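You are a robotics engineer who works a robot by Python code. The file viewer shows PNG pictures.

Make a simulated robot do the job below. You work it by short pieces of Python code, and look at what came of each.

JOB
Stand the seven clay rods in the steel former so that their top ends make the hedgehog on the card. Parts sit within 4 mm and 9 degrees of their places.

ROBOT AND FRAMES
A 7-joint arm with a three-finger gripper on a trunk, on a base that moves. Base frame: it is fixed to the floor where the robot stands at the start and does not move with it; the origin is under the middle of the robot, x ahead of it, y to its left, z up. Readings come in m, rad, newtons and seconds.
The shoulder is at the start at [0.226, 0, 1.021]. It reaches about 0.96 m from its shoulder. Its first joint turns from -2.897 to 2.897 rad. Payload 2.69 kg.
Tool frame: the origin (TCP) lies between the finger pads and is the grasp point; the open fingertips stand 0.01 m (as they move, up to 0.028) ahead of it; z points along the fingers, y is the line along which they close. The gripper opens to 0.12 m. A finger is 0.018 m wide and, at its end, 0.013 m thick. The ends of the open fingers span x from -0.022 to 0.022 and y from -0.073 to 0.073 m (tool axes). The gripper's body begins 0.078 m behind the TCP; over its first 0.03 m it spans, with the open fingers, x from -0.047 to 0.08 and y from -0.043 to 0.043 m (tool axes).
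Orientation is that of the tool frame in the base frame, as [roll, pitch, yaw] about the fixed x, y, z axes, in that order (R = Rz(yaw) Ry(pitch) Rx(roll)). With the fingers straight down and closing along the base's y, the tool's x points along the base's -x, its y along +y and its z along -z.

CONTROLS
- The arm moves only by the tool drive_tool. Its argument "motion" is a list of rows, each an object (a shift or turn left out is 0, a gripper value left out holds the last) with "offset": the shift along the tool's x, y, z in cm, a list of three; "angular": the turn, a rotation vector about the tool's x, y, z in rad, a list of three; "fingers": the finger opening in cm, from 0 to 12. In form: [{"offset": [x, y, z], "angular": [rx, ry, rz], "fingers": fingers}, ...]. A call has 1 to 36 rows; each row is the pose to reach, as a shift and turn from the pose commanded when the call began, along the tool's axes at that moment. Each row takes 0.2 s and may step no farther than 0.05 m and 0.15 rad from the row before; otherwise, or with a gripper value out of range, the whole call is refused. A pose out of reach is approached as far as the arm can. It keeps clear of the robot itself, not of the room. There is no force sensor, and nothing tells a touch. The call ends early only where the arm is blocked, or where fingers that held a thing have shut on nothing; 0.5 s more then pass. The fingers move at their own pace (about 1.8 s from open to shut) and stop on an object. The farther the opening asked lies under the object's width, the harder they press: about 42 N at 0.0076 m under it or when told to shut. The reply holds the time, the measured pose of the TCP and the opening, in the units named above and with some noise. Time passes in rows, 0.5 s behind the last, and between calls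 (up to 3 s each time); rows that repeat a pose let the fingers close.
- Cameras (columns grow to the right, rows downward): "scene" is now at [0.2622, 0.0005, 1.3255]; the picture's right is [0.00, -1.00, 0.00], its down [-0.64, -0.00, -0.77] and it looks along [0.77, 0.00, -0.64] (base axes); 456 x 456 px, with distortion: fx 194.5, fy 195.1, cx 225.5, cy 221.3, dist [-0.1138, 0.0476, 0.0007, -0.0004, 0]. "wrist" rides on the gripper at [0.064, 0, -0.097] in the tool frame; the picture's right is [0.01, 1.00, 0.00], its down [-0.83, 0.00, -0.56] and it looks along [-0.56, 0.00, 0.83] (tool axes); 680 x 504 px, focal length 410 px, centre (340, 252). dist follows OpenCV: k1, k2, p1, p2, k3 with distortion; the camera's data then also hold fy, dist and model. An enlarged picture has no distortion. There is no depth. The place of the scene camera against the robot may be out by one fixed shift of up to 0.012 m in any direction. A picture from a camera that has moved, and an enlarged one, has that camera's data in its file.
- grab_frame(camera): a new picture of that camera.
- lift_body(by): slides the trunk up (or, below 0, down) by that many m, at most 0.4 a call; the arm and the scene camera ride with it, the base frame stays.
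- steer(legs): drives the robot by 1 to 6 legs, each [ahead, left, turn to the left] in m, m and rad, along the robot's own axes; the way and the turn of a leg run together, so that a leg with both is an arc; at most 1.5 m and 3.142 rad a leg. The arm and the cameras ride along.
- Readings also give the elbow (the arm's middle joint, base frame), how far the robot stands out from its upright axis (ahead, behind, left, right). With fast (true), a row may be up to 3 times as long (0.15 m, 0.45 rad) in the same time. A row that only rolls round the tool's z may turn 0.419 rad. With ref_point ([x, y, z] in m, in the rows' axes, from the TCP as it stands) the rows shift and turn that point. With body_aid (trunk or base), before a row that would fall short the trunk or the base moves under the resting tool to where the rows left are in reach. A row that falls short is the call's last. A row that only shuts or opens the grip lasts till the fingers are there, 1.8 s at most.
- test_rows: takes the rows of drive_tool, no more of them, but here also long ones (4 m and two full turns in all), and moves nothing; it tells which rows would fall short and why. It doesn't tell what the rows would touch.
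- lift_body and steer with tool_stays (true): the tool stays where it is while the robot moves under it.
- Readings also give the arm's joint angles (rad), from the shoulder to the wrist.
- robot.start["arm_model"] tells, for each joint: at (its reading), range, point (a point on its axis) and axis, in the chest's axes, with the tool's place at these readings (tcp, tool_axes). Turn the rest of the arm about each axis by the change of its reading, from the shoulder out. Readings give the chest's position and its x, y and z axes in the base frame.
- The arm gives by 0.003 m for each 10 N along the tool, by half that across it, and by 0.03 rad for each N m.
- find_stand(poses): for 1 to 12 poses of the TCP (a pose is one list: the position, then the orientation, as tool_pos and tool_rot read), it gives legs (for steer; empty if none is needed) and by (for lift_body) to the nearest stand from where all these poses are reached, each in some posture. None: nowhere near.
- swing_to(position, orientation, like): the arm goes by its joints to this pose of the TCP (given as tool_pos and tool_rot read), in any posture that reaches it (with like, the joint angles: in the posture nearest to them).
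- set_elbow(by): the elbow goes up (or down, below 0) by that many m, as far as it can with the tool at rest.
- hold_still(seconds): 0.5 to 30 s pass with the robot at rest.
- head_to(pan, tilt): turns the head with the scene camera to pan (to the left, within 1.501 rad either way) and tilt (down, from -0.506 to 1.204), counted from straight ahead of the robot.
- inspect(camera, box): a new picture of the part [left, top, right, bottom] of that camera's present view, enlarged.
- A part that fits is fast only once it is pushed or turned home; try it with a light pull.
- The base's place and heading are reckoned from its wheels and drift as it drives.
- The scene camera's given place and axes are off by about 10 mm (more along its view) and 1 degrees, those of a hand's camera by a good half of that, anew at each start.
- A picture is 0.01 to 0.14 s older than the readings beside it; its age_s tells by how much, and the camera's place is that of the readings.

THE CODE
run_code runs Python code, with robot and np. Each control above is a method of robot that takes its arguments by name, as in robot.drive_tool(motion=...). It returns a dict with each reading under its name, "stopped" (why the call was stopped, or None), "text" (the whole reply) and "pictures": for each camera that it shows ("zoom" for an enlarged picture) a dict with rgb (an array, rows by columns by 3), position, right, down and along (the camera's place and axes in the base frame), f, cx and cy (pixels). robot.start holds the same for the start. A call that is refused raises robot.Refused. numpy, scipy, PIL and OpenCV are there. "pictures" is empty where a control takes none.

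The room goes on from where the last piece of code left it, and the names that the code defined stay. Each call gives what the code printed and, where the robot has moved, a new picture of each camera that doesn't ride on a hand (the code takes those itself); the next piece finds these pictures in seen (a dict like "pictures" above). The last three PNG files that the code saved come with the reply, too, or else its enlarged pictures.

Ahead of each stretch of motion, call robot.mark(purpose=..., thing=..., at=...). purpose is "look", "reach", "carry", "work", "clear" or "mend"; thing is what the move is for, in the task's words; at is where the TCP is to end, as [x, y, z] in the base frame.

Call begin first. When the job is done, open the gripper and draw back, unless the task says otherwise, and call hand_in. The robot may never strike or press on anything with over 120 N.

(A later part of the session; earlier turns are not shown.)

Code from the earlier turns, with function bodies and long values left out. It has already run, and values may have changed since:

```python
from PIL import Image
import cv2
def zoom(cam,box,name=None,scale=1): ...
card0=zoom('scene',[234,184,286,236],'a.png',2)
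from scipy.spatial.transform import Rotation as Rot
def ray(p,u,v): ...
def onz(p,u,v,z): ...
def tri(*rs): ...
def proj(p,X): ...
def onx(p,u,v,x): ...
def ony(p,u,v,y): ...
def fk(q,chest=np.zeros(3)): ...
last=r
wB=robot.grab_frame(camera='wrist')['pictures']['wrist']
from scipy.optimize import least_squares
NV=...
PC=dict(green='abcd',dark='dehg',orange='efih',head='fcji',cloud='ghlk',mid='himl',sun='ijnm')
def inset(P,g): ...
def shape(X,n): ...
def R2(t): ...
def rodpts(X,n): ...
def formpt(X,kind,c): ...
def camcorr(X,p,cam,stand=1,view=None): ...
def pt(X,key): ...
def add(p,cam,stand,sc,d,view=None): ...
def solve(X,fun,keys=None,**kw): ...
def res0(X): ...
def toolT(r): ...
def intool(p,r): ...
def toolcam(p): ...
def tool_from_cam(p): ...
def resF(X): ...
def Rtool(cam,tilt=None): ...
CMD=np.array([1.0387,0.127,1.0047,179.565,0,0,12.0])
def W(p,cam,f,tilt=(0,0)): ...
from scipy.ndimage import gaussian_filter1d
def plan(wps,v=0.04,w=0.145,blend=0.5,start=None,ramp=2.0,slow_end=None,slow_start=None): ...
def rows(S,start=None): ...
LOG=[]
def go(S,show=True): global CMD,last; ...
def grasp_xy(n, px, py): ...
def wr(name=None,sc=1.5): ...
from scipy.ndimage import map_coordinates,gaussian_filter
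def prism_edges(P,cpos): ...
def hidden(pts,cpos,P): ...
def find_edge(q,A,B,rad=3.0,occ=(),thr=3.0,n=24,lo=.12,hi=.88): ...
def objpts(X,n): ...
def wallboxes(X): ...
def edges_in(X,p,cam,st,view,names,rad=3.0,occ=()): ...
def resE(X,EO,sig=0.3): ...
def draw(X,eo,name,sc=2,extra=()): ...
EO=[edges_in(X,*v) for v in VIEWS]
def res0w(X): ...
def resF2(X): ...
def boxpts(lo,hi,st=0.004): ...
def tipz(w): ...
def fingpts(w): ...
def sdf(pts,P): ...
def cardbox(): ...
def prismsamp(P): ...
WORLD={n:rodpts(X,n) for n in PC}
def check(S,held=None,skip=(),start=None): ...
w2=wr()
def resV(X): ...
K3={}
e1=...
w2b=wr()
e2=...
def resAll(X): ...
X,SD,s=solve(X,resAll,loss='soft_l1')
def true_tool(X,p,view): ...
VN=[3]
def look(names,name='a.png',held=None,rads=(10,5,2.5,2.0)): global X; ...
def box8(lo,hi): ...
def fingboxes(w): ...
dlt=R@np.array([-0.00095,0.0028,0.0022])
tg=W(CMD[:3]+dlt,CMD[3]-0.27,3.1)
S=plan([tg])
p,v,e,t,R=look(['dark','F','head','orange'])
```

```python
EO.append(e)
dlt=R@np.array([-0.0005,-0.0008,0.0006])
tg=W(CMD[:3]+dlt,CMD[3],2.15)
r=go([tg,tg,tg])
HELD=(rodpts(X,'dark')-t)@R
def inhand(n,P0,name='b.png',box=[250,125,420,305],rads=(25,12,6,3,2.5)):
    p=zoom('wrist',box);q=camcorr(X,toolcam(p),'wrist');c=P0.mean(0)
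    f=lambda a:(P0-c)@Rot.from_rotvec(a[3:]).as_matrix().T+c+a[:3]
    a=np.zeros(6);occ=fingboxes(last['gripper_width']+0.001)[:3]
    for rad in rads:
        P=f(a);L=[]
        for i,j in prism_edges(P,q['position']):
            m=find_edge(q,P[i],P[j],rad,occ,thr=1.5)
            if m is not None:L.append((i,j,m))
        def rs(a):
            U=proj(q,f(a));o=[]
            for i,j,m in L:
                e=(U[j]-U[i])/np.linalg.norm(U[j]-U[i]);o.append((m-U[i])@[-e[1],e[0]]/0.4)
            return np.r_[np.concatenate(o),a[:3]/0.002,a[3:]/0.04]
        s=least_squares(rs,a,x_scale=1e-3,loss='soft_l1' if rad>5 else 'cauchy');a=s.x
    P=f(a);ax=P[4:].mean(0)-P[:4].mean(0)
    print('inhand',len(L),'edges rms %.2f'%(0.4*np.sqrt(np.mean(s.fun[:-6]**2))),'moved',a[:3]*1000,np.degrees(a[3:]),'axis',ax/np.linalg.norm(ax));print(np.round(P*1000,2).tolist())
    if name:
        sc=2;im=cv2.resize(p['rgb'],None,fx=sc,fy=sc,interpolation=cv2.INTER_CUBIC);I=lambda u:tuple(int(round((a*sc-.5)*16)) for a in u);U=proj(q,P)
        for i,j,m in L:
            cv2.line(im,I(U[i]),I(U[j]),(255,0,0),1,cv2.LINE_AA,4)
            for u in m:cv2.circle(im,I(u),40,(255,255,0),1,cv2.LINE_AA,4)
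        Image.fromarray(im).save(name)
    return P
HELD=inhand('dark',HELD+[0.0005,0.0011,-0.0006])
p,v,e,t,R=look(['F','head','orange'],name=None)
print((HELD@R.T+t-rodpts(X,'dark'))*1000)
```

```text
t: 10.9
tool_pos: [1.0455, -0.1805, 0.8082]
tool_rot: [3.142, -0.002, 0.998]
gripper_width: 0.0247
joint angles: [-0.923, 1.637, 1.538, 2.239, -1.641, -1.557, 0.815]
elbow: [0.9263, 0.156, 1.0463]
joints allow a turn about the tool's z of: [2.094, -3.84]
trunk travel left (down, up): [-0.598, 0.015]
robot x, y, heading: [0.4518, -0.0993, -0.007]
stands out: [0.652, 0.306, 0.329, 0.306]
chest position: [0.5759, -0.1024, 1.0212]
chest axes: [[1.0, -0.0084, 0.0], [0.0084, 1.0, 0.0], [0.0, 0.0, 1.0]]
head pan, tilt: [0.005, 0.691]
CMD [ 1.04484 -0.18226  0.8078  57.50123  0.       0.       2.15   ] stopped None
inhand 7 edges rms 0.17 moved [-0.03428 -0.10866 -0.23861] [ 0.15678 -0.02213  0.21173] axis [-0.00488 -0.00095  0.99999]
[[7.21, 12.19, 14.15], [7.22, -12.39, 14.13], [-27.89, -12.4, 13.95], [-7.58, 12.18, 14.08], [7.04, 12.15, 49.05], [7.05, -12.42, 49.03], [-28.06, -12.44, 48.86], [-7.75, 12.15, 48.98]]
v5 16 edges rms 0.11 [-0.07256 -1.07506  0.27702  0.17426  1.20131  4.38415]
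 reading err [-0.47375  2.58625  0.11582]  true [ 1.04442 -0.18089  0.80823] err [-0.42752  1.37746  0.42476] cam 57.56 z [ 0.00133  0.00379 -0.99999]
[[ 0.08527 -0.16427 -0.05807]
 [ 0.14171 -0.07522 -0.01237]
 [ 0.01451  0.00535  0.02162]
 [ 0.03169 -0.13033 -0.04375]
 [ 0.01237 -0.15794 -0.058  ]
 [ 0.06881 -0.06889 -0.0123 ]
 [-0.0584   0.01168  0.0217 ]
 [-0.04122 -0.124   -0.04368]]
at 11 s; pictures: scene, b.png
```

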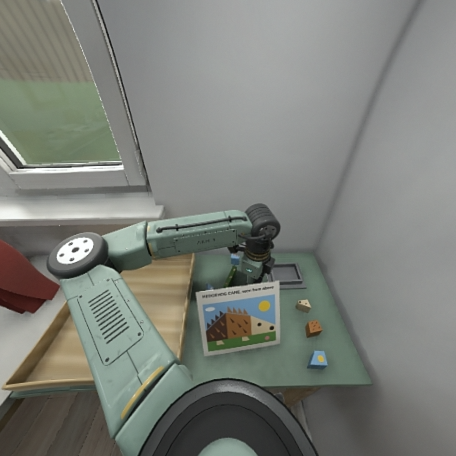

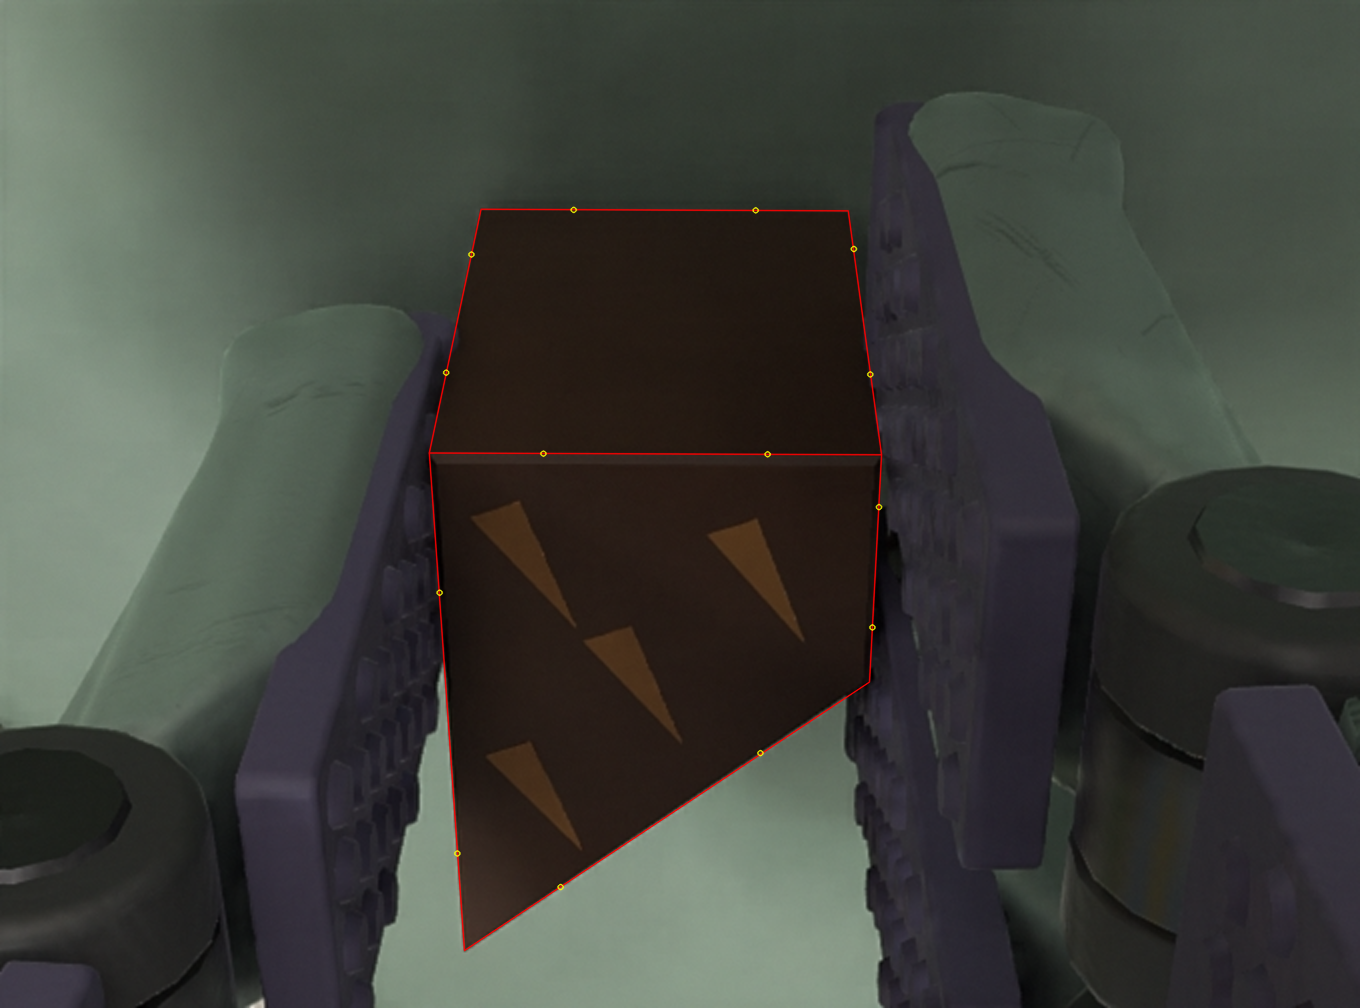

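```python
def placepts(n,dx=0,dy=0,dz=0,dth=0):
    P,c=shape(X,n);x,y,th=X['former'];Q=(P@R2(dth).T+c+np.array([dx,dy])/1000)@R2(th).T+[x,y];z=X['zt'][0]+X['fdim'][4]+dz/1000
    return np.r_[np.c_[Q,np.full(4,z+X['dim'][3])],np.c_[Q,np.full(4,z)]]
def kabsch(A,B):
    R=Rot.align_vectors(B-B.mean(0),A-A.mean(0))[0].as_matrix();return B.mean(0)-R@A.mean(0),R
def state(t,R,near,f):
    z=R[:,2];ax=np.cross([0,0,-1.],z);n=np.linalg.norm(ax);rv=ax/n*np.arcsin(n) if n>1e-9 else np.zeros(3)
    R0=Rot.from_rotvec(-rv).as_matrix()@R;c=np.degrees(np.arctan2(R0[1,0],R0[0,0]));c+=360*round((near-c)/360)
    return W(t,c,f,rv[:2])
def err(t,R): return state(t,R,CMD[3],CMD[6])-CMD
def place_state(n,near,dx,dy,dz,dth=0):
    t,R=kabsch(HELD,placepts(n,dx,dy,dz,dth));return state(t,R,near,CMD[6])
def informer(P):
    x,y,th=X['former'];return np.c_[(P[:,:2]-[x,y])@R2(th),P[:,2]-X['zt'][0]-X['fdim'][4]]*1000
def offs(n,P):
    D=informer(P)-informer(placepts(n));print(n,'offset from nominal: top',np.round(D[:4],2).tolist(),'\n   bottom',np.round(D[4:],2).tolist())
E=err(t,R);print(E)
hv=place_state('dark',180,1.5,0,18+6)-E*[1,1,1,1,0,0,0];hv[4:6]=0;print(hv)
a=CMD.copy();a[2]+=0.03
b=(CMD+hv)/2;b[2]=hv[2]+0.02;b[:2]=CMD[:2]+0.6*(hv[:2]-CMD[:2])
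c_=hv.copy();c_[2]+=0.010
S=plan([a,b,c_,hv],blend=0.8,slow_start=0.02,slow_end=0.008)
print(S);check(S,HELD,skip=['dark'])
print(robot.test_rows(motion=rows(S))['text'])
```

```text
[-0.00043  0.00138  0.00042  0.05661  0.00379 -0.00133  0.     ]
[  1.08753  -0.27229   0.83872 180.64517   0.        0.        2.15   ]
[[  1.0449   -0.18238   0.81241  57.63251   0.        0.        2.15   ]
 [  1.04527  -0.18316   0.82521  58.52364   0.        0.        2.15   ]
 [  1.0469   -0.1866    0.83663  62.44494   0.        0.        2.15   ]
 [  1.04982  -0.19276   0.84163  69.46896   0.        0.        2.15   ]
 [  1.05316  -0.19979   0.84459  77.48399   0.        0.        2.15   ]
 [  1.05653  -0.20691   0.84735  85.59235   0.        0.        2.15   ]
 [  1.0599   -0.21402   0.8501   93.70294   0.        0.        2.15   ]
 [  1.06327  -0.22114   0.85285 101.81353   0.        0.        2.15   ]
 [  1.06661  -0.22818   0.85548 109.92412   0.        0.        2.15   ]
 [  1.06972  -0.23474   0.85728 118.03471   0.        0.        2.15   ]
 [  1.07235  -0.24027   0.85733 126.1453    0.        0.        2.15   ]
 [  1.07466  -0.24515   0.85624 134.2559    0.        0.        2.15   ]
 [  1.07691  -0.2499    0.85494 142.36649   0.        0.        2.15   ]
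 [  1.07916  -0.25464   0.85362 150.47708   0.        0.        2.15   ]
 [  1.08141  -0.25939   0.8523  158.58707   0.        0.        2.15   ]
 [  1.08365  -0.26411   0.85095 166.65552   0.        0.        2.15   ]
 [  1.08572  -0.26847   0.84911 174.1148    0.        0.        2.15   ]
 [  1.08707  -0.27132   0.8452  178.98282   0.        0.        2.15   ]
 [  1.08746  -0.27214   0.84047 180.39413   0.        0.        2.15   ]
 [  1.08753  -0.27229   0.83872 180.64517   0.        0.        2.15   ]]
{'hand-card': (np.float64(16.0), 1), 'hand-former': (np.float64(19.7), 2), 'rod-former': (np.float64(5.5), 19)}
every row is in reach
at 11 s; pictures: scene
```

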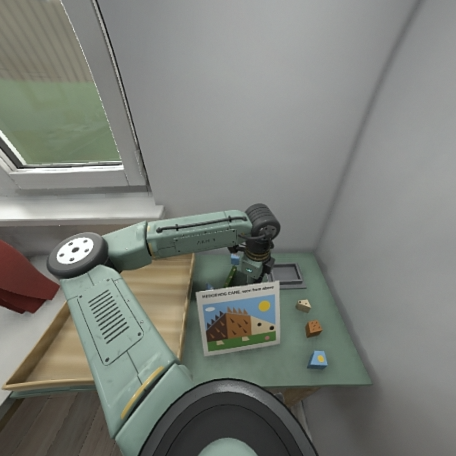

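```python
robot.mark(purpose='carry',thing='dark brown clay rod',at=[float(a) for a in place_state('dark',180,0,0,0)[:3]])
r=go(S)
HELD=inhand('dark',HELD)
p,v,e,t,R=look(['F','mid'],held=HELD)
offs('dark',HELD@R.T+t)
```

```text
t: 12.4
tool_pos: [1.0542, -0.1989, 0.845]
tool_rot: [3.139, -0.003, 1.379]
gripper_width: 0.022
joint angles: [-0.86, 1.7, 1.466, 2.182, -1.733, -1.585, 0.424]
elbow: [0.9374, 0.1433, 1.0716]
joints allow a turn about the tool's z of: [2.443, -3.491]
trunk travel left (down, up): [-0.597, 0.016]
robot x, y, heading: [0.4518, -0.0993, -0.007]
stands out: [0.651, 0.306, 0.311, 0.306]
chest position: [0.576, -0.1023, 1.0205]
chest axes: [[1.0, -0.0084, -0.0001], [0.0084, 1.0, -0.0001], [0.0001, 0.0001, 1.0]]
head pan, tilt: [0.005, 0.691]
stopped in row 6: the held thing left the tool; the commanded pose is now the measured one
CMD [  1.08753  -0.27229   0.83872 180.64517   0.        0.        2.15   ] stopped stopped in row 6: the held thing left the tool; the commanded pose is now the measured one
Traceback (most recent call last):
  File "code23", line 4, in <module>
    HELD=inhand('dark',HELD)
  File "code21", line 21, in inhand
    s=least_squares(rs,a,x_scale=1e-3,loss='soft_l1' if rad>5 else 'cauchy');a=s.x
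  File "code21", line 20, in rs
    return np.r_[np.concatenate(o),a[:3]/0.002,a[3:]/0.04]
                 ~~~~~~~~~~~~~~^^^
ValueError: need at least one array to concatenate
at 12 s; pictures: scene, 055_zoom.png
```

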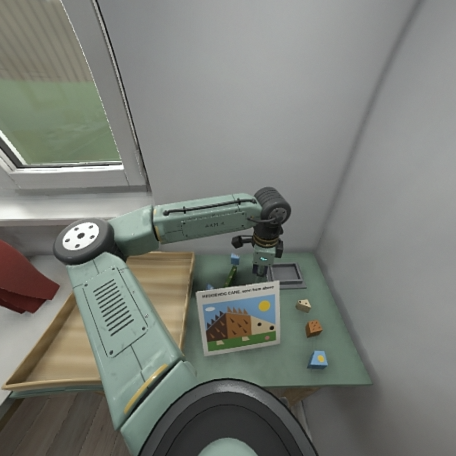

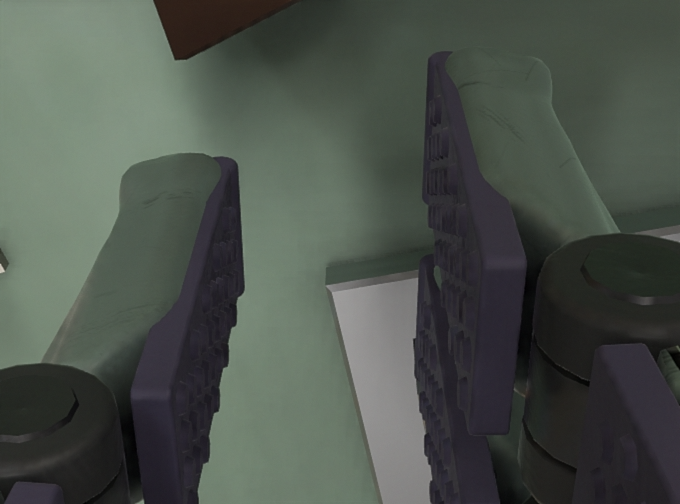

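```python
p=wr('a.png',2)
t,R=tool_from_cam(p);CMD=state(t,R,80,2.15);print(CMD)
zoom('wrist',[220,30,400,165],'b.png',1.5)
```

```text
tool [ 1.05235 -0.19979  0.84422] cam 78.95 z [ 0.00061  0.00431 -0.99999] err mm [-35.18018  72.49752   5.50018]
[ 1.05235 -0.19979  0.84422 78.94577  0.00431 -0.00061  2.15   ]
at 12 s; pictures: a.png, b.png
```

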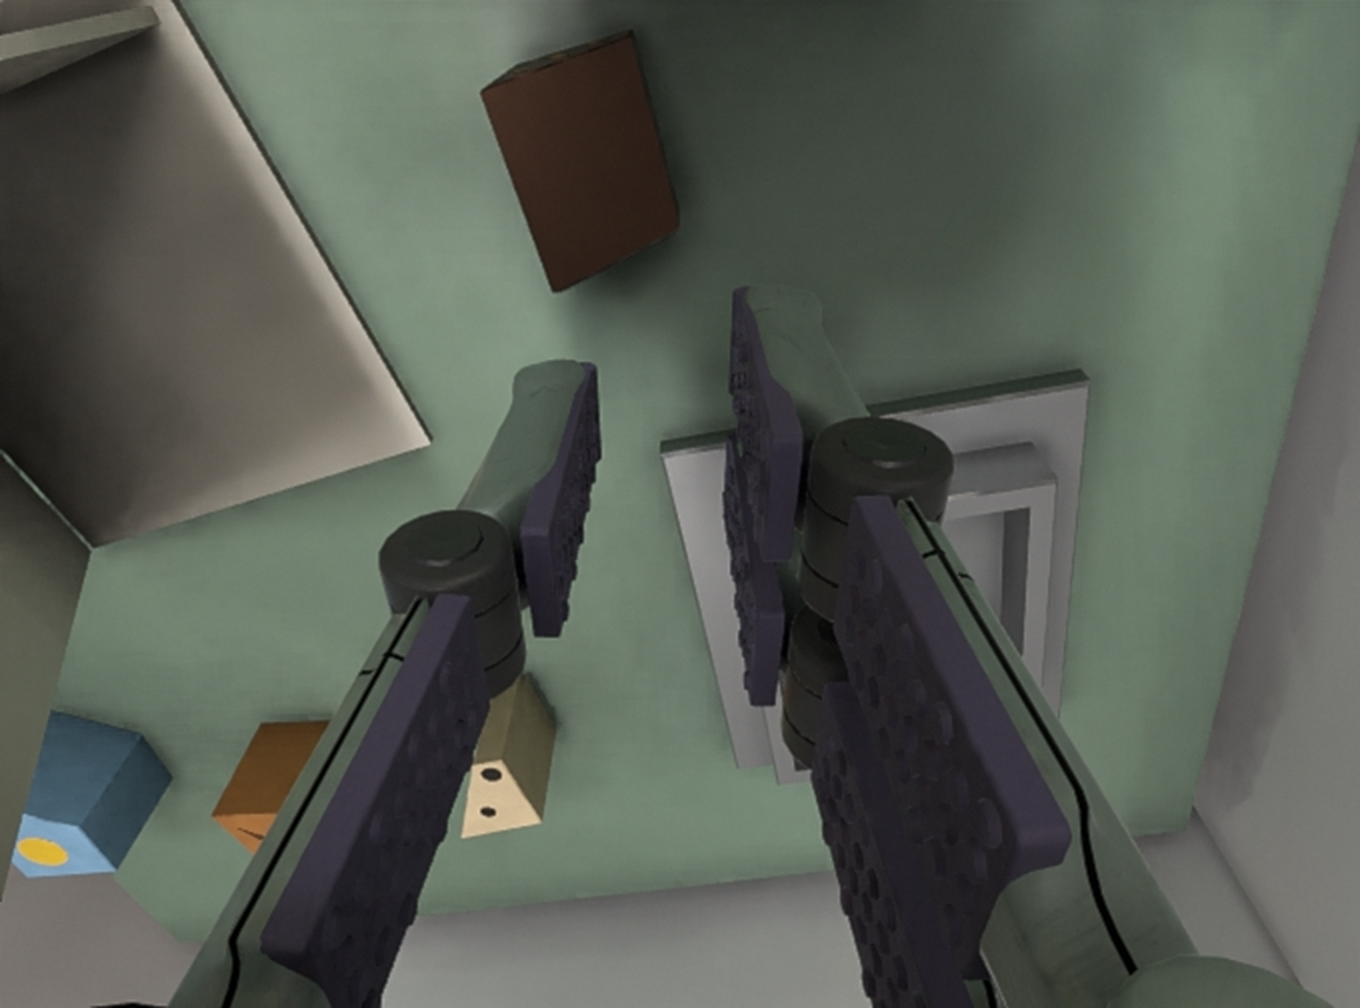

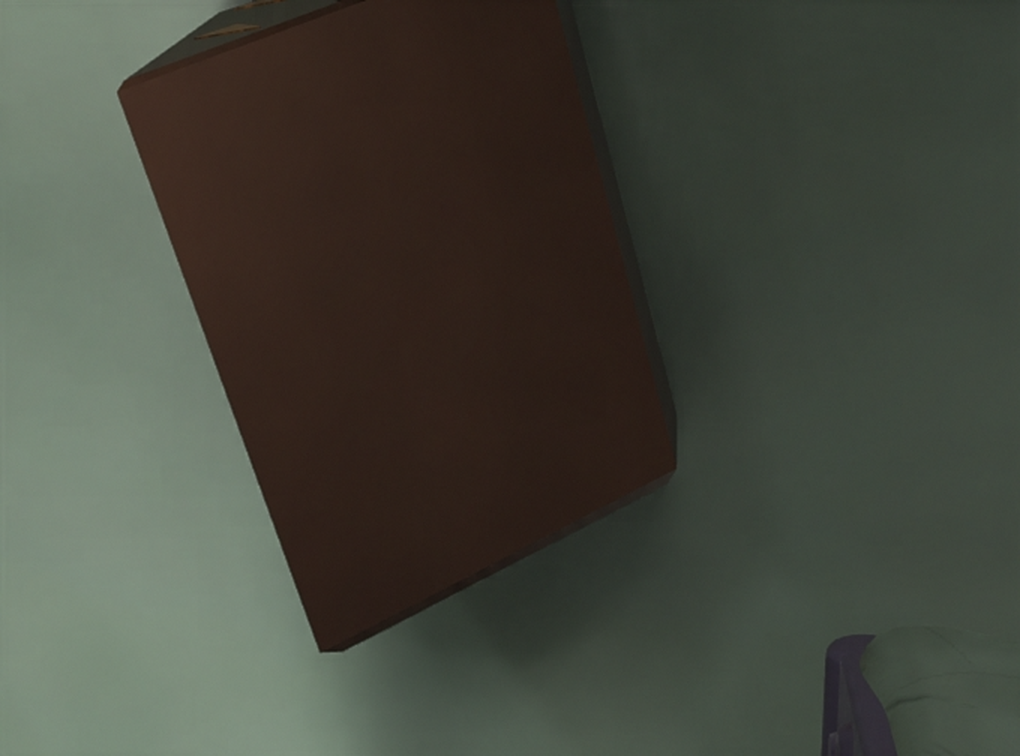

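```python
def go(S,show=False):
    global CMD,last
    r=robot.drive_tool(motion=rows(S));last=r
    if r['stopped']:
        t,R=toolT(r);near=min(S,key=lambda s_:np.linalg.norm(s_[:3]-t)+0.1*np.linalg.norm(Rtool(s_[3],s_[4:6])-R));CMD=state(t,R,near[3],near[6]);print(r['text']);raise RuntimeError(r['stopped'])
    CMD=np.array(S[-1]);LOG.append((CMD.copy(),{k:v for k,v in r.items() if k!='pictures'}))
    print(r['text'] if show else {k:r[k] for k in ('t','tool_pos','tool_rot','gripper_width','joint angles','elbow')})
    print('CMD',CMD);return r
p,v,e,t,R=look(['F','head','orange','sun'],name='a.png')
q=camcorr(X,p,'wrist',1,v)
def lying(a):
    P,c=shape(X,'dark');h=X['dim'][3]
    L=np.r_[np.c_[P,np.full(4,h/2)],np.c_[P,np.full(4,-h/2)]];L[:,1]-=P[0,1];L[:,0]-=(P[0,0]+P[1,0])/2
    ez=np.array([np.cos(a[2]),np.sin(a[2]),0]);ey=np.array([0,0,1.]);ex=np.cross(ey,ez)
    return L@np.stack([ex,ey,ez])+[a[0],a[1],X['zt'][0]]
m={2:(480,90),3:(631,35),1:(520,63),6:(555,294),7:(680,228),4:(679,207)}
s=least_squares(lambda a:(proj(q,lying(a)[list(m)])-np.array(list(m.values()))/2).ravel(),[1.04,-0.16,1.67],x_scale=1e-3)
print(s.x,np.degrees(s.x[2]),s.fun);LY=s.x;print(lying(LY));print(rodpts(X,'dark'))
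WORLD['dark']=lying(LY)
draw(X,e,'a.png',extra=[WORLD['dark']])
print('card foot',onz(q,431/2,441/2,X['zt'][0]+0.004),onz(q,92/2,548/2,X['zt'][0]+0.004),onz(q,188/2,0,X['zt'][0]+0.004))
print({k:v for k,v in last.items() if k not in('pictures','text')})
```

```text
v6 14 edges rms 0.31 [ 1.78259 -0.15171  0.45586  0.20661 -0.64832  4.17117]
 reading err [0. 0. 0.]  true [ 1.05446 -0.19997  0.84466] err [ 2.10681 -0.18203  0.43509] cam 79.18 z [ 0.00124  0.00452 -0.99999]
[ 1.04758 -0.16512  1.64091] 94.01723490376831 [ 0.27454 -0.20685  0.69377 -0.12309 -1.85122  0.63835 -1.00205 -0.60809  0.75629 -0.11769  1.17905  0.74017]
[[ 1.05862 -0.14685  0.75925]
 [ 1.0341  -0.14857  0.75925]
 [ 1.0341  -0.14857  0.79436]
 [ 1.05862 -0.14685  0.77404]
 [ 1.06106 -0.18167  0.75925]
 [ 1.03655 -0.18339  0.75925]
 [ 1.03655 -0.18339  0.79436]
 [ 1.06106 -0.18167  0.77404]]
[[ 1.0585  -0.18112  0.79415]
 [ 1.03771 -0.16802  0.79415]
 [ 1.01899 -0.19772  0.79415]
 [ 1.05062 -0.19363  0.79415]
 [ 1.0585  -0.18112  0.75925]
 [ 1.03771 -0.16802  0.75925]
 [ 1.01899 -0.19772  0.75925]
 [ 1.05062 -0.19363  0.75925]]
card foot [ 0.9895  -0.22464  0.76325] [ 0.88697 -0.23956  0.76325] [ 0.9781  -0.12697  0.76325]
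{'stopped': 'stopped in row 6: the held thing left the tool; the commanded pose is now the measured one', 't': 12.4, 'tool_pos': [1.0542, -0.1989, 0.845], 'tool_rot': [3.139, -0.003, 1.379], 'gripper_width': 0.022, 'joint angles': [-0.86, 1.7, 1.466, 2.182, -1.733, -1.585, 0.424], 'elbow': [0.9374, 0.1433, 1.0716], "joints allow a turn about the tool's z of": [2.443, -3.491], 'trunk travel left (down, up)': [-0.597, 0.016], 'robot x, y, heading': [0.4518, -0.0993, -0.007], 'stands out': [0.651, 0.306, 0.311, 0.306], 'chest position': [0.576, -0.1023, 1.0205], 'chest axes': [[1.0, -0.0084, -0.0001], [0.0084, 1.0, -0.0001], [0.0001, 0.0001, 1.0]], 'head pan, tilt': [0.005, 0.691], 'stopped in row 6': 'the held thing left the tool; the commanded pose is now the measured one'}
at 12 s; pictures: a.png
```

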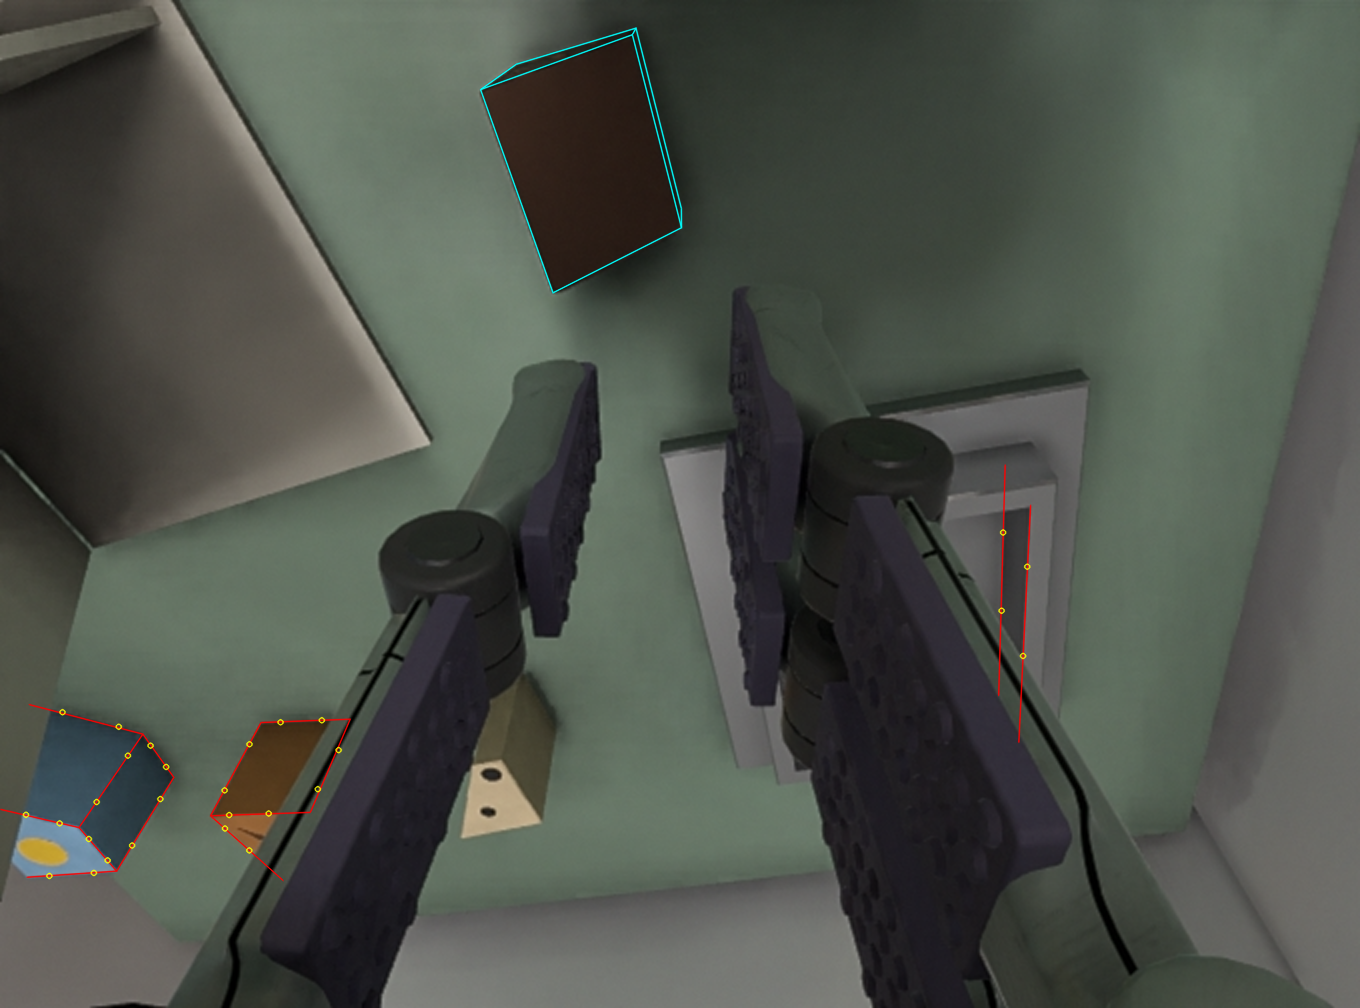

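```python
EO.append(e)
t1,R1=toolT(last);t0,R0=tool_from_cam(p)
CMD=(state(t1,R1,80,2.15)+state(t0,R0,80,2.15))/2;print(CMD);E=err(t,R);print(E)
for c,l in LOG:
    t1,R1=toolT(l);print((state(t1,R1,c[3],c[6])-c)*[1000,1000,1000,1,1000,1000,1])
def grasp_state(n,px,py,camoff,depth,f):
    g=grasp_xy(n,px,py);return W([g[0],g[1],X['zt'][0]+X['dim'][3]-depth/1000+0.028],np.degrees(X[n][2])+camoff,f)
G=grasp_state('cloud',.2985/2,53.5/64,-90,15,3.4);print(G)
check([G],start=G)
hv=G.copy();hv[2]+=0.027
a=CMD.copy();a[:3]=[1.05,-0.17,0.858];a[3]=74;a[6]=2.6
b=hv.copy();b[2]+=0.02;b[1]-=0.01
S=plan([a,b,hv],v=0.03,blend=0.7,slow_end=0.015);print(S);check(S)
```

```text
[ 1.05327 -0.19935  0.84461 78.97822  0.00338 -0.00186  2.15   ]
[ 0.00118 -0.00063  0.00005  0.20662  0.00114  0.00063  0.     ]
[-0.41946  1.99576  0.2      0.18111 -0.56479 -2.72082  0.     ]
[-0.61033  1.99654 -1.70974  0.04024  1.9096  -0.72068  0.     ]
[ 0.51282  2.47437  0.29738 -0.32001  1.90155 -0.74164  0.     ]
[ 0.65567  1.76489  0.39818 -0.32001  1.90155 -0.74164  0.     ]
[ -33.32947   73.38809    6.27803 -101.63452    2.45076   -3.11698    0.     ]
[ 1.03029 -0.04833  0.80715 54.16003  0.       0.       3.4    ]
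{'hand-green': (np.float64(5.7), 0), 'hand-cloud': (np.float64(4.1), 0), 'hand-card': (np.float64(19.4), 0)}
[[ 1.05252 -0.19311  0.84703 77.91425  0.00335 -0.00185  2.23848]
 [ 1.05009 -0.17422  0.85317 74.66892  0.0032  -0.00176  2.48681]
 [ 1.04606 -0.14819  0.85654 70.11273  0.00267 -0.00147  2.74453]
 [ 1.04144 -0.12151  0.8563  65.38487  0.00191 -0.00105  2.94688]
 [ 1.03677 -0.09496  0.85527 60.68153  0.00111 -0.00061  3.13703]
 [ 1.03274 -0.07126  0.85267 56.63059  0.00042 -0.00023  3.30038]
 [ 1.0307  -0.05623  0.84535 54.57581  0.00007 -0.00004  3.38323]
 [ 1.03033 -0.05004  0.83709 54.20318  0.00001 -0.       3.39826]
 [ 1.03029 -0.04833  0.83415 54.16003  0.       0.       3.4    ]]
{'hand-green': (np.float64(10.4), 8), 'hand-dark': (np.float64(12.4), 0), 'hand-cloud': (np.float64(10.4), 8), 'hand-card': (np.float64(18.4), 7)}
at 12 s; pictures: none, as the robot has not moved
```

```python
robot.mark(purpose='reach',thing='sky clay rod with the cloud',at=[float(a) for a in G[:3]])
r=go(S)
X['v6']=X['v6'];X['v%d'%VN[0]]
def look(names,name='a.png',held=None,rads=(14,8,4,2.5,2.0)):
    global X
    p=robot.grab_frame(camera='wrist')['pictures']['wrist']
    VN[0]+=1;v='v%d'%VN[0];X[v]=np.array([0.0004,-0.0005,0.0004,0,0,0.003])
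    for rad in rads:
        t,R=true_tool(X,p,v);occ=[P@R.T+t for P in fingboxes(last['gripper_width'])]+[cardbox()]
        if held is not None:occ.append(held@R.T+t)
        e=edges_in(X,p,'wrist',1,v,names,rad,occ)
        X,_,s=solve(X,lambda X:np.r_[X[v][:3]/0.002,(X[v][3:]-[0,0,0.003])/0.002,resE(X,[e],0.4)],keys=[v],loss='soft_l1' if rad>5 else 'cauchy')
    t0,R0=tool_from_cam(p);t,R=true_tool(X,p,v)
    print(v,len(e[4]),'edges rms %.2f'%np.sqrt(np.mean(resE(X,[e],1)**2)),X[v]*1000)
    print(' true',t,'z',R[:,2],'\n err',np.round(err(t,R)*[1000,1000,1000,1,1000,1000,1],2),'reading err',np.round(err(*toolT(last))*[1000,1000,1000,1,1000,1000,1],2))
    if name:draw(X,e,name)
    return p,v,e,t,R
p,v,e,t,R=look(['cloud','green','F','head'])
```

```text
{'t': 14.5, 'tool_pos': [1.0323, -0.0478, 0.834], 'tool_rot': [3.137, 0.001, 0.95], 'gripper_width': 0.0341, 'joint angles': [-1.307, 1.599, 1.431, 2.286, -1.681, -1.655, 1.197], 'elbow': [0.8063, 0.2341, 1.0346]}
CMD [ 1.03029 -0.04833  0.83415 54.16003  0.       0.       3.4    ]
v7 16 edges rms 0.42 [ 0.34463 -1.12795  0.03404 -1.25784 -0.06719  2.01147]
 true [ 1.03189 -0.04857  0.83359] z [ 0.00263 -0.00102 -1.     ] 
 err [ 1.6  -0.24 -0.56  0.31 -1.02 -2.63  0.  ] reading err [ 2.01  0.53 -0.15  0.27 -3.48 -3.15  0.  ]
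at 15 s; pictures: scene, a.png
```

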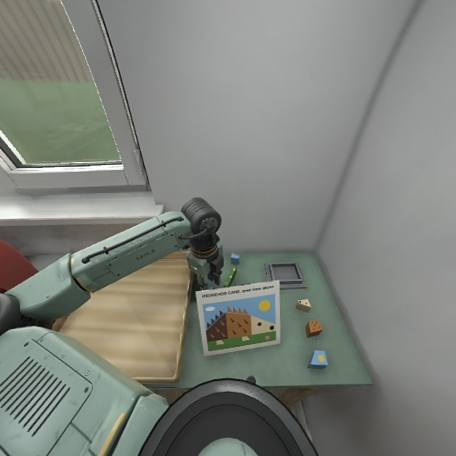

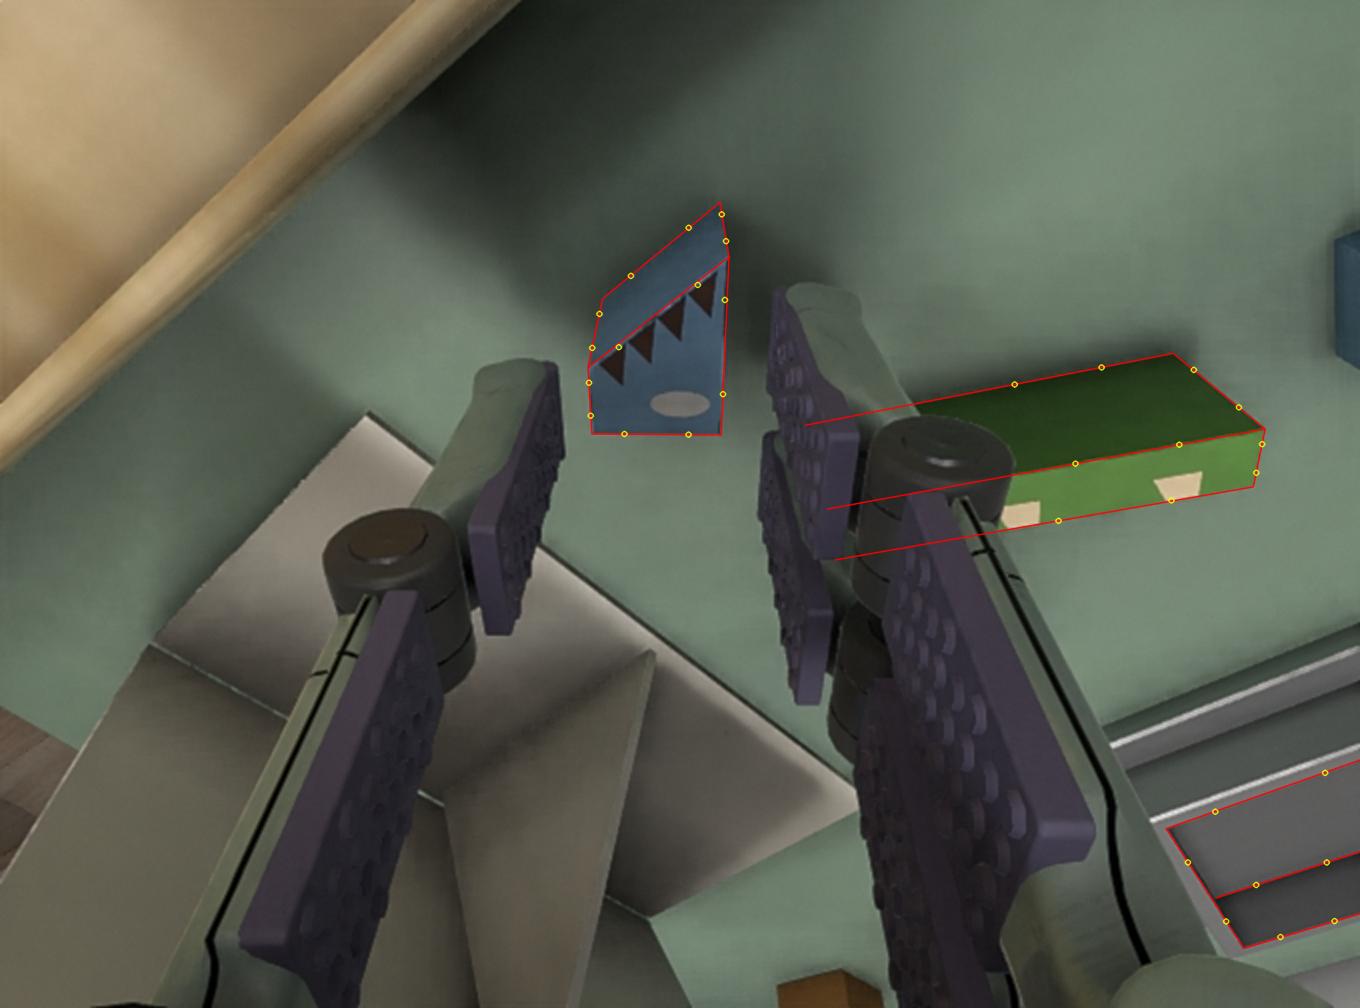

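```python
EO.append(e)
X,SD,s=solve(X,resAll,loss='soft_l1')
for k in ('wrist','zt','dim','fdim','former','cloud','green',v): print(k,X[k],SD[k])
for n in PC:
    if n!='dark':WORLD[n]=rodpts(X,n)
t,R=true_tool(X,p,v);E=err(t,R);print(E)
G=grasp_state('cloud',.2985/2,53.5/64,-90,15,3.4)-E*[1,1,1,1,.5,.5,0]
a=G.copy();a[2]+=0.017
S=plan([a,G],v=0.012,blend=0.3);c=G.copy();c[6]=1.6
S=np.r_[S,[c,c,c]];print(S)
r=go(S)
p,v,e,t,R=look(['green','F'],name=None)
HELD=inhand('cloud',(rodpts(X,'cloud')-t)@R,box=[240,100,430,260])
```

```text
wrist [ 0.00248 -0.00171 -0.0007  -0.00977 -0.00094  0.001  ] [0.00015 0.00056 0.00097 0.00052 0.0011  0.00116]
zt [0.75917] [0.0012]
dim [0.08386 0.06367 0.00024 0.03489] [0.00015 0.00015 0.00002 0.00007]
fdim [0.08453 0.06471 0.0059  0.01938 0.00703 0.02498] [0.00018 0.00016 0.00016 0.00018 0.00014 0.00012]
former [ 1.09756 -0.2985  -1.55965] [0.00046 0.00064 0.00194]
cloud [ 1.03125 -0.04675  2.51582] [0.00024 0.0003  0.00276]
green [ 1.07804 -0.11255  2.74682] [0.00028 0.00039 0.0017 ]
v7 [ 0.00044 -0.0008   0.00003 -0.00152  0.00011  0.00118] [0.00043 0.00029 0.00034 0.0009  0.00161 0.0009 ]
[ 0.00163  0.00009 -0.00054  0.25951 -0.00128 -0.00245  0.     ]
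[[ 1.0299  -0.04831  0.83196 54.09799  0.00014  0.00028  3.4    ]
 [ 1.02893 -0.04826  0.82537 53.93929  0.00052  0.00099  3.4    ]
 [ 1.0286  -0.04825  0.8165  53.88693  0.00064  0.00122  3.4    ]
 [ 1.0286  -0.04825  0.80982 53.8865   0.00064  0.00123  3.4    ]
 [ 1.0286  -0.04825  0.8076  53.8865   0.00064  0.00123  3.4    ]
 [ 1.0286  -0.04825  0.8076  53.8865   0.00064  0.00123  1.6    ]
 [ 1.0286  -0.04825  0.8076  53.8865   0.00064  0.00123  1.6    ]
 [ 1.0286  -0.04825  0.8076  53.8865   0.00064  0.00123  1.6    ]]
{'t': 17.1, 'tool_pos': [1.0307, -0.0476, 0.8072], 'tool_rot': [3.139, -0.004, 0.943], 'gripper_width': 0.0244, 'joint angles': [-1.311, 1.562, 1.494, 2.299, -1.614, -1.632, 1.203], 'elbow': [0.8057, 0.2362, 1.0183]}
CMD [ 1.0286  -0.04825  0.8076  53.8865   0.00064  0.00123  1.6    ]
v8 7 edges rms 0.11 [ 0.3339  -0.76927  0.21603  0.82037 -0.10144  2.16192]
 true [ 1.03011 -0.04849  0.80765] z [ 0.0039   0.00039 -0.99999] 
 err [ 1.51 -0.25  0.05  0.15 -0.25 -5.13  0.  ] reading err [ 2.1   0.65 -0.4   0.14  1.08 -5.67  0.  ]
inhand 6 edges rms 1.05 moved [-0.57443 -0.01431  1.0381 ] [-0.68294  1.96227  0.35836] axis [0.03162 0.00908 0.99946]
[[22.83, 12.01, 13.84], [2.65, -12.64, 14.7], [-11.01, -12.69, 15.14], [-11.12, 11.86, 14.92], [23.94, 12.32, 48.71], [3.75, -12.32, 49.57], [-9.9, -12.38, 50.0], [-10.01, 12.18, 49.78]]
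at 17 s; pictures: scene, b.png
```

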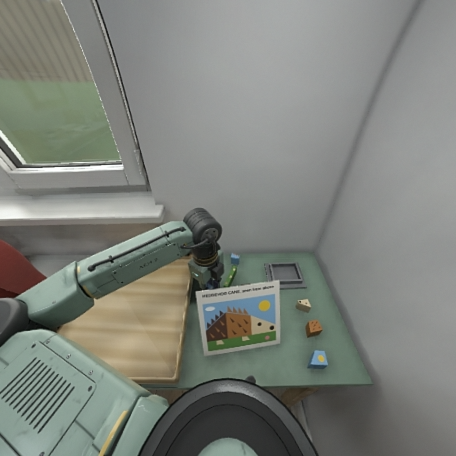

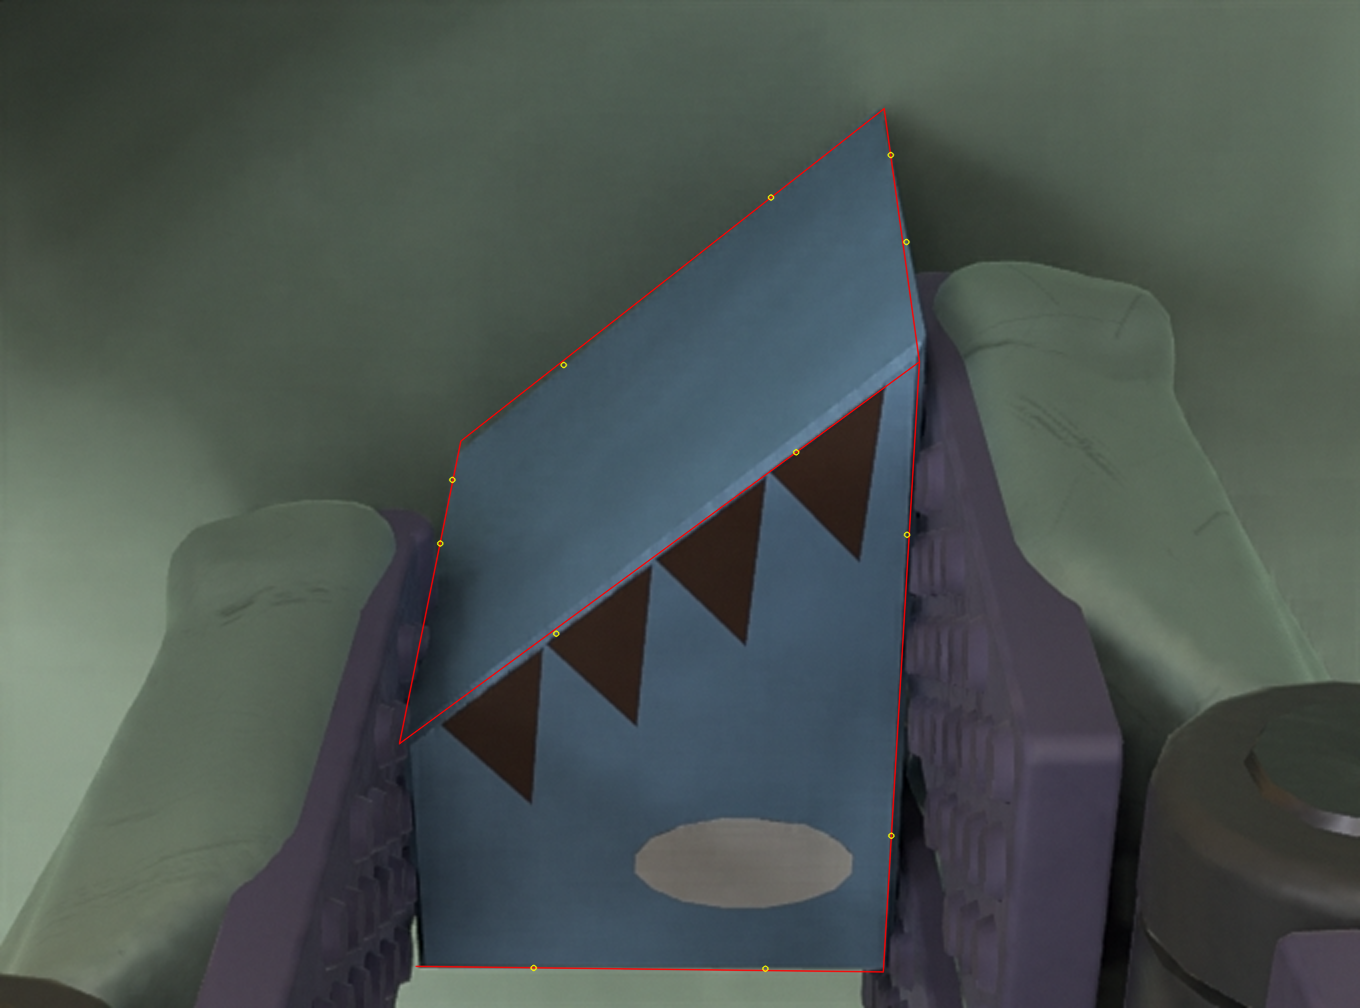

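```python
# rectify the card (sharp picture from the first stand)
cq=dict(card0);cq.update(position=np.zeros(3),right=np.array([1.,0,0]),down=np.array([0,1.,0]),along=np.array([0,0,1.]),f=1.0,cx=0.,cy=0.)
cn=np.array([(93.5,254),(802,193.5),(820,730),(130.5,801)])/2
ln=[]
for i in range(4):
    m=find_edge(cq,np.r_[cn[i],1],np.r_[cn[(i+1)%4],1],3,n=60,lo=.03,hi=.97);ln.append(np.cross(np.r_[m[0],1],np.r_[m[1],1]))
cn2=np.array([np.cross(ln[i-1],ln[i]) for i in range(4)]);cn2=cn2[:,:2]/cn2[:,2:];print(cn2-cn)
Hc=cv2.getPerspectiveTransform((cn2-.5).astype(np.float32),(np.array([[0,0],[840,0],[840,640],[0,640]])-.5).astype(np.float32))
CARD=cv2.warpPerspective(card0['rgb'],Hc,(840,640),flags=cv2.INTER_CUBIC)
gs=gaussian_filter(CARD.astype(float),(1.5,1.5,0));gy,gx=np.gradient(gs,axis=(0,1));mag=np.sqrt((gx**2+gy**2).sum(2))
ang=0.5*np.arctan2(2*(gx*gy).sum(2),(gx**2-gy**2).sum(2))
MOT={};vis=CARD.copy()
for n in PC:
    P=inset(np.array([[NV[k][0]*840,NV[k][1]*640] for k in PC[n]]),13);mask=np.zeros((640,840),np.uint8);cv2.fillPoly(mask,[np.c_[P[:,0],640-P[:,1]].astype(np.int32)],1)
    yy,xx=np.where((mask>0)&(mag>9));nx,ny=np.cos(ang[yy,xx]),np.sin(ang[yy,xx])
    m0=map_coordinates(mag,[yy-ny,xx-nx],order=1);m1=mag[yy,xx];m2=map_coordinates(mag,[yy+ny,xx+nx],order=1);k=(m1>m0)&(m1>=m2)
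    o=(.5*(m0-m2)/(m0-2*m1+m2-1e-9))[k];xx,yy,nx,ny=xx[k],yy[k],nx[k],ny[k]
    col=gx[yy,xx]*nx[:,None]+gy[yy,xx]*ny[:,None];col/=np.linalg.norm(col,axis=1)[:,None]
    keep=np.where(mag[yy,xx]>0.85*np.median(mag[yy,xx]))[0];sel=keep[np.random.RandomState(0).permutation(len(keep))[:90]]
    MOT[n]=(np.c_[(xx+o*nx+.5)/840,1-(yy+o*ny+.5)/640][sel],np.c_[nx,-ny][sel],col[sel]);vis[yy[sel],xx[sel]]=(255,0,0)
Image.fromarray(vis).save('a.png')
CH=0.0005
def local8(n):
    P,c=shape(X,n);h=X['dim'][3];return np.r_[np.c_[P,np.full(4,h/2)],np.c_[P,np.full(4,-h/2)]]
def local16(n,h=0.0351):
    P,c=shape(X,n);Q=inset(P,CH)
    V=np.r_[np.c_[Q,np.full(4,h/2)],np.c_[P,np.full(4,h/2-CH)],np.c_[P,np.full(4,CH-h/2)],np.c_[Q,np.full(4,-h/2)]]
    uv,nn,col=MOT[n];M=np.c_[(uv-.5)*X['dim'][:2]-c,np.full(len(uv),h/2)]
    return V,M,np.c_[nn,np.zeros(len(nn))],col
F16=[(0,1,2,3),(12,13,14,15)]+[(4*k+i,4*k+(i+1)%4,4*k+4+(i+1)%4,4*k+4+i) for k in range(3) for i in range(4)]
def sil16(V,cpos):
    c=V.mean(0);cnt={}
    for f in F16:
        n=np.cross(V[f[1]]-V[f[0]],V[f[2]]-V[f[1]])
        if n@(V[f[0]]-c)<0:n=-n
        if n@(cpos-V[f[0]])>0:
            for i in range(4):k=tuple(sorted((f[i],f[(i+1)%4])));cnt[k]=cnt.get(k,0)+1
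    return [k for k,c in cnt.items() if (c==1 or (k[0] in range(4,8) and k[1]==k[0]+4)) and np.linalg.norm(V[k[0]]-V[k[1]])>0.004]
def find_motif(q,M,N,col,zax,rad,occ):
    if '_g' not in q: q['_g']=gaussian_filter(q['rgb'].astype(float),(0.7,0.7,0))
    im=q['_g'];vv=q['position']-M.mean(0)
    if zax@vv/np.linalg.norm(vv)<0.25:return np.zeros(0,int),np.zeros((0,2)),np.zeros((0,2))
    uv=proj(q,M);tg=proj(q,M+1e-4*np.cross(zax,N))-uv;nn=np.c_[-tg[:,1],tg[:,0]];nn/=np.linalg.norm(nn,axis=1)[:,None]
    nn*=np.sign(((proj(q,M+1e-4*N)-uv)*nn).sum(1))[:,None]
    ok=(uv[:,0]>rad+2)&(uv[:,1]>rad+2)&(uv[:,0]<im.shape[1]-rad-2)&(uv[:,1]<im.shape[0]-rad-2)
    for P in occ:ok&=~hidden(M,q['position'],P)
    ss=np.arange(-rad,rad+.01,.1);G=uv[:,None]+ss[None,:,None]*nn[:,None]
    pr=np.stack([map_coordinates(im[...,c],[G[...,1]-.5,G[...,0]-.5],order=1) for c in range(3)],-1)
    g=(gaussian_filter1d(pr,6,axis=1,order=1,mode='nearest')*col[:,None]).sum(2)*10
    i=g.argmax(1);ok&=(i>2)&(i<len(ss)-3)&(g.max(1)>3);k=np.where(ok)[0]
    return k,(uv+ss[i][:,None]*nn)[k],nn[k]
def fitrod(n,P0,q,occ,name,rads,sig=(0.002,0.03)):
    t0,R0=kabsch(local8(n),P0);V,M,N,col=local16(n);a=np.zeros(6)
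    pose=lambda a:(t0+a[:3],Rot.from_rotvec(a[3:]).as_matrix()@R0)
    for rad in rads:
        t,R=pose(a);P=V@R.T+t;L=[]
        for i,j in sil16(P,q['position']):
            m=find_edge(q,P[i],P[j],rad,occ,thr=1.5)
            if m is not None:L.append((i,j,m))
        k,mu,mn=find_motif(q,M@R.T+t,N@R.T,col,R[:,2],rad,occ)
        def rs(a):
            t,R=pose(a);U=proj(q,V@R.T+t);o=[]
            for i,j,m in L:
                e=(U[j]-U[i])/np.linalg.norm(U[j]-U[i]);o.append((m-U[i])@[-e[1],e[0]]/0.4)
            if len(k):o.append(((proj(q,M[k]@R.T+t)-mu)*mn).sum(1)/0.8)
            return np.r_[np.concatenate(o),a[:3]/sig[0],a[3:]/sig[1]]
        s=least_squares(rs,a,x_scale=1e-3,loss='soft_l1' if rad>5 else 'cauchy');a=s.x
    t,R=pose(a);P=local8(n)@R.T+t;ne=2*len(L)
    print('fit',n,len(L),'edges rms %.2f'%(0.4*np.sqrt(np.mean(s.fun[:ne]**2))),len(k),'motif rms %.2f'%(0.8*np.sqrt(np.sum(s.fun[ne:-6]**2)/max(1,len(k)))),'moved',np.round(a[:3]*1000,2),np.round(np.degrees(a[3:]),2),'axis',R[:,2])
    if name:
        sc=2;im=cv2.resize(q['rgb'],None,fx=sc,fy=sc,interpolation=cv2.INTER_CUBIC);I=lambda u:tuple(int(round((a*sc-.5)*16)) for a in u);U=proj(q,V@R.T+t)
        for i,j,m in L:
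            cv2.line(im,I(U[i]),I(U[j]),(255,0,0),1,cv2.LINE_AA,4)
            for u in m:cv2.circle(im,I(u),40,(255,255,0),1,cv2.LINE_AA,4)
        if len(k):
            for u in proj(q,M[k]@R.T+t):cv2.circle(im,I(u),16,(0,255,0),-1,cv2.LINE_AA,4)
        Image.fromarray(im).resize((im.shape[1]*3//4,im.shape[0]*3//4),Image.LANCZOS).save(name)
    return P
def inhand(n,P0,name='b.png',rads=(14,8,4,2.5),box=None):
    if box is None:
        U=proj(camcorr(X,toolcam(wB),'wrist'),P0);box=[int(a) for a in np.r_[np.maximum(U.min(0)-22,0),np.minimum(U.max(0)+22,[680,504])]]
    global ZH
    ZH=zoom('wrist',box);q=camcorr(X,toolcam(ZH),'wrist')
    P=fitrod(n,P0,q,fingboxes(last['gripper_width']+0.001)[:3],name,rads);print(np.round(P*1000,2).tolist());return P
HELD=inhand('cloud',(rodpts(X,'cloud')-t)@R)
```

```text
[[-0.06153 -0.36813]
 [-0.03671  0.02397]
 [-0.08509  0.7562 ]
 [-0.25585 -0.31799]]
fit cloud 4 edges rms 0.42 90 motif rms 0.38 moved [ 0.27  0.12 -0.87] [-0.22  0.31 -0.11] axis [-0.00282 -0.00093 -1.     ]
[[24.3, 12.11, 12.66], [3.9, -12.37, 12.74], [-9.76, -12.32, 12.78], [-9.67, 12.24, 12.75], [24.39, 12.14, 47.54], [4.0, -12.34, 47.62], [-9.66, -12.29, 47.66], [-9.57, 12.27, 47.64]]
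at 17 s; pictures: a.png, b.png
```

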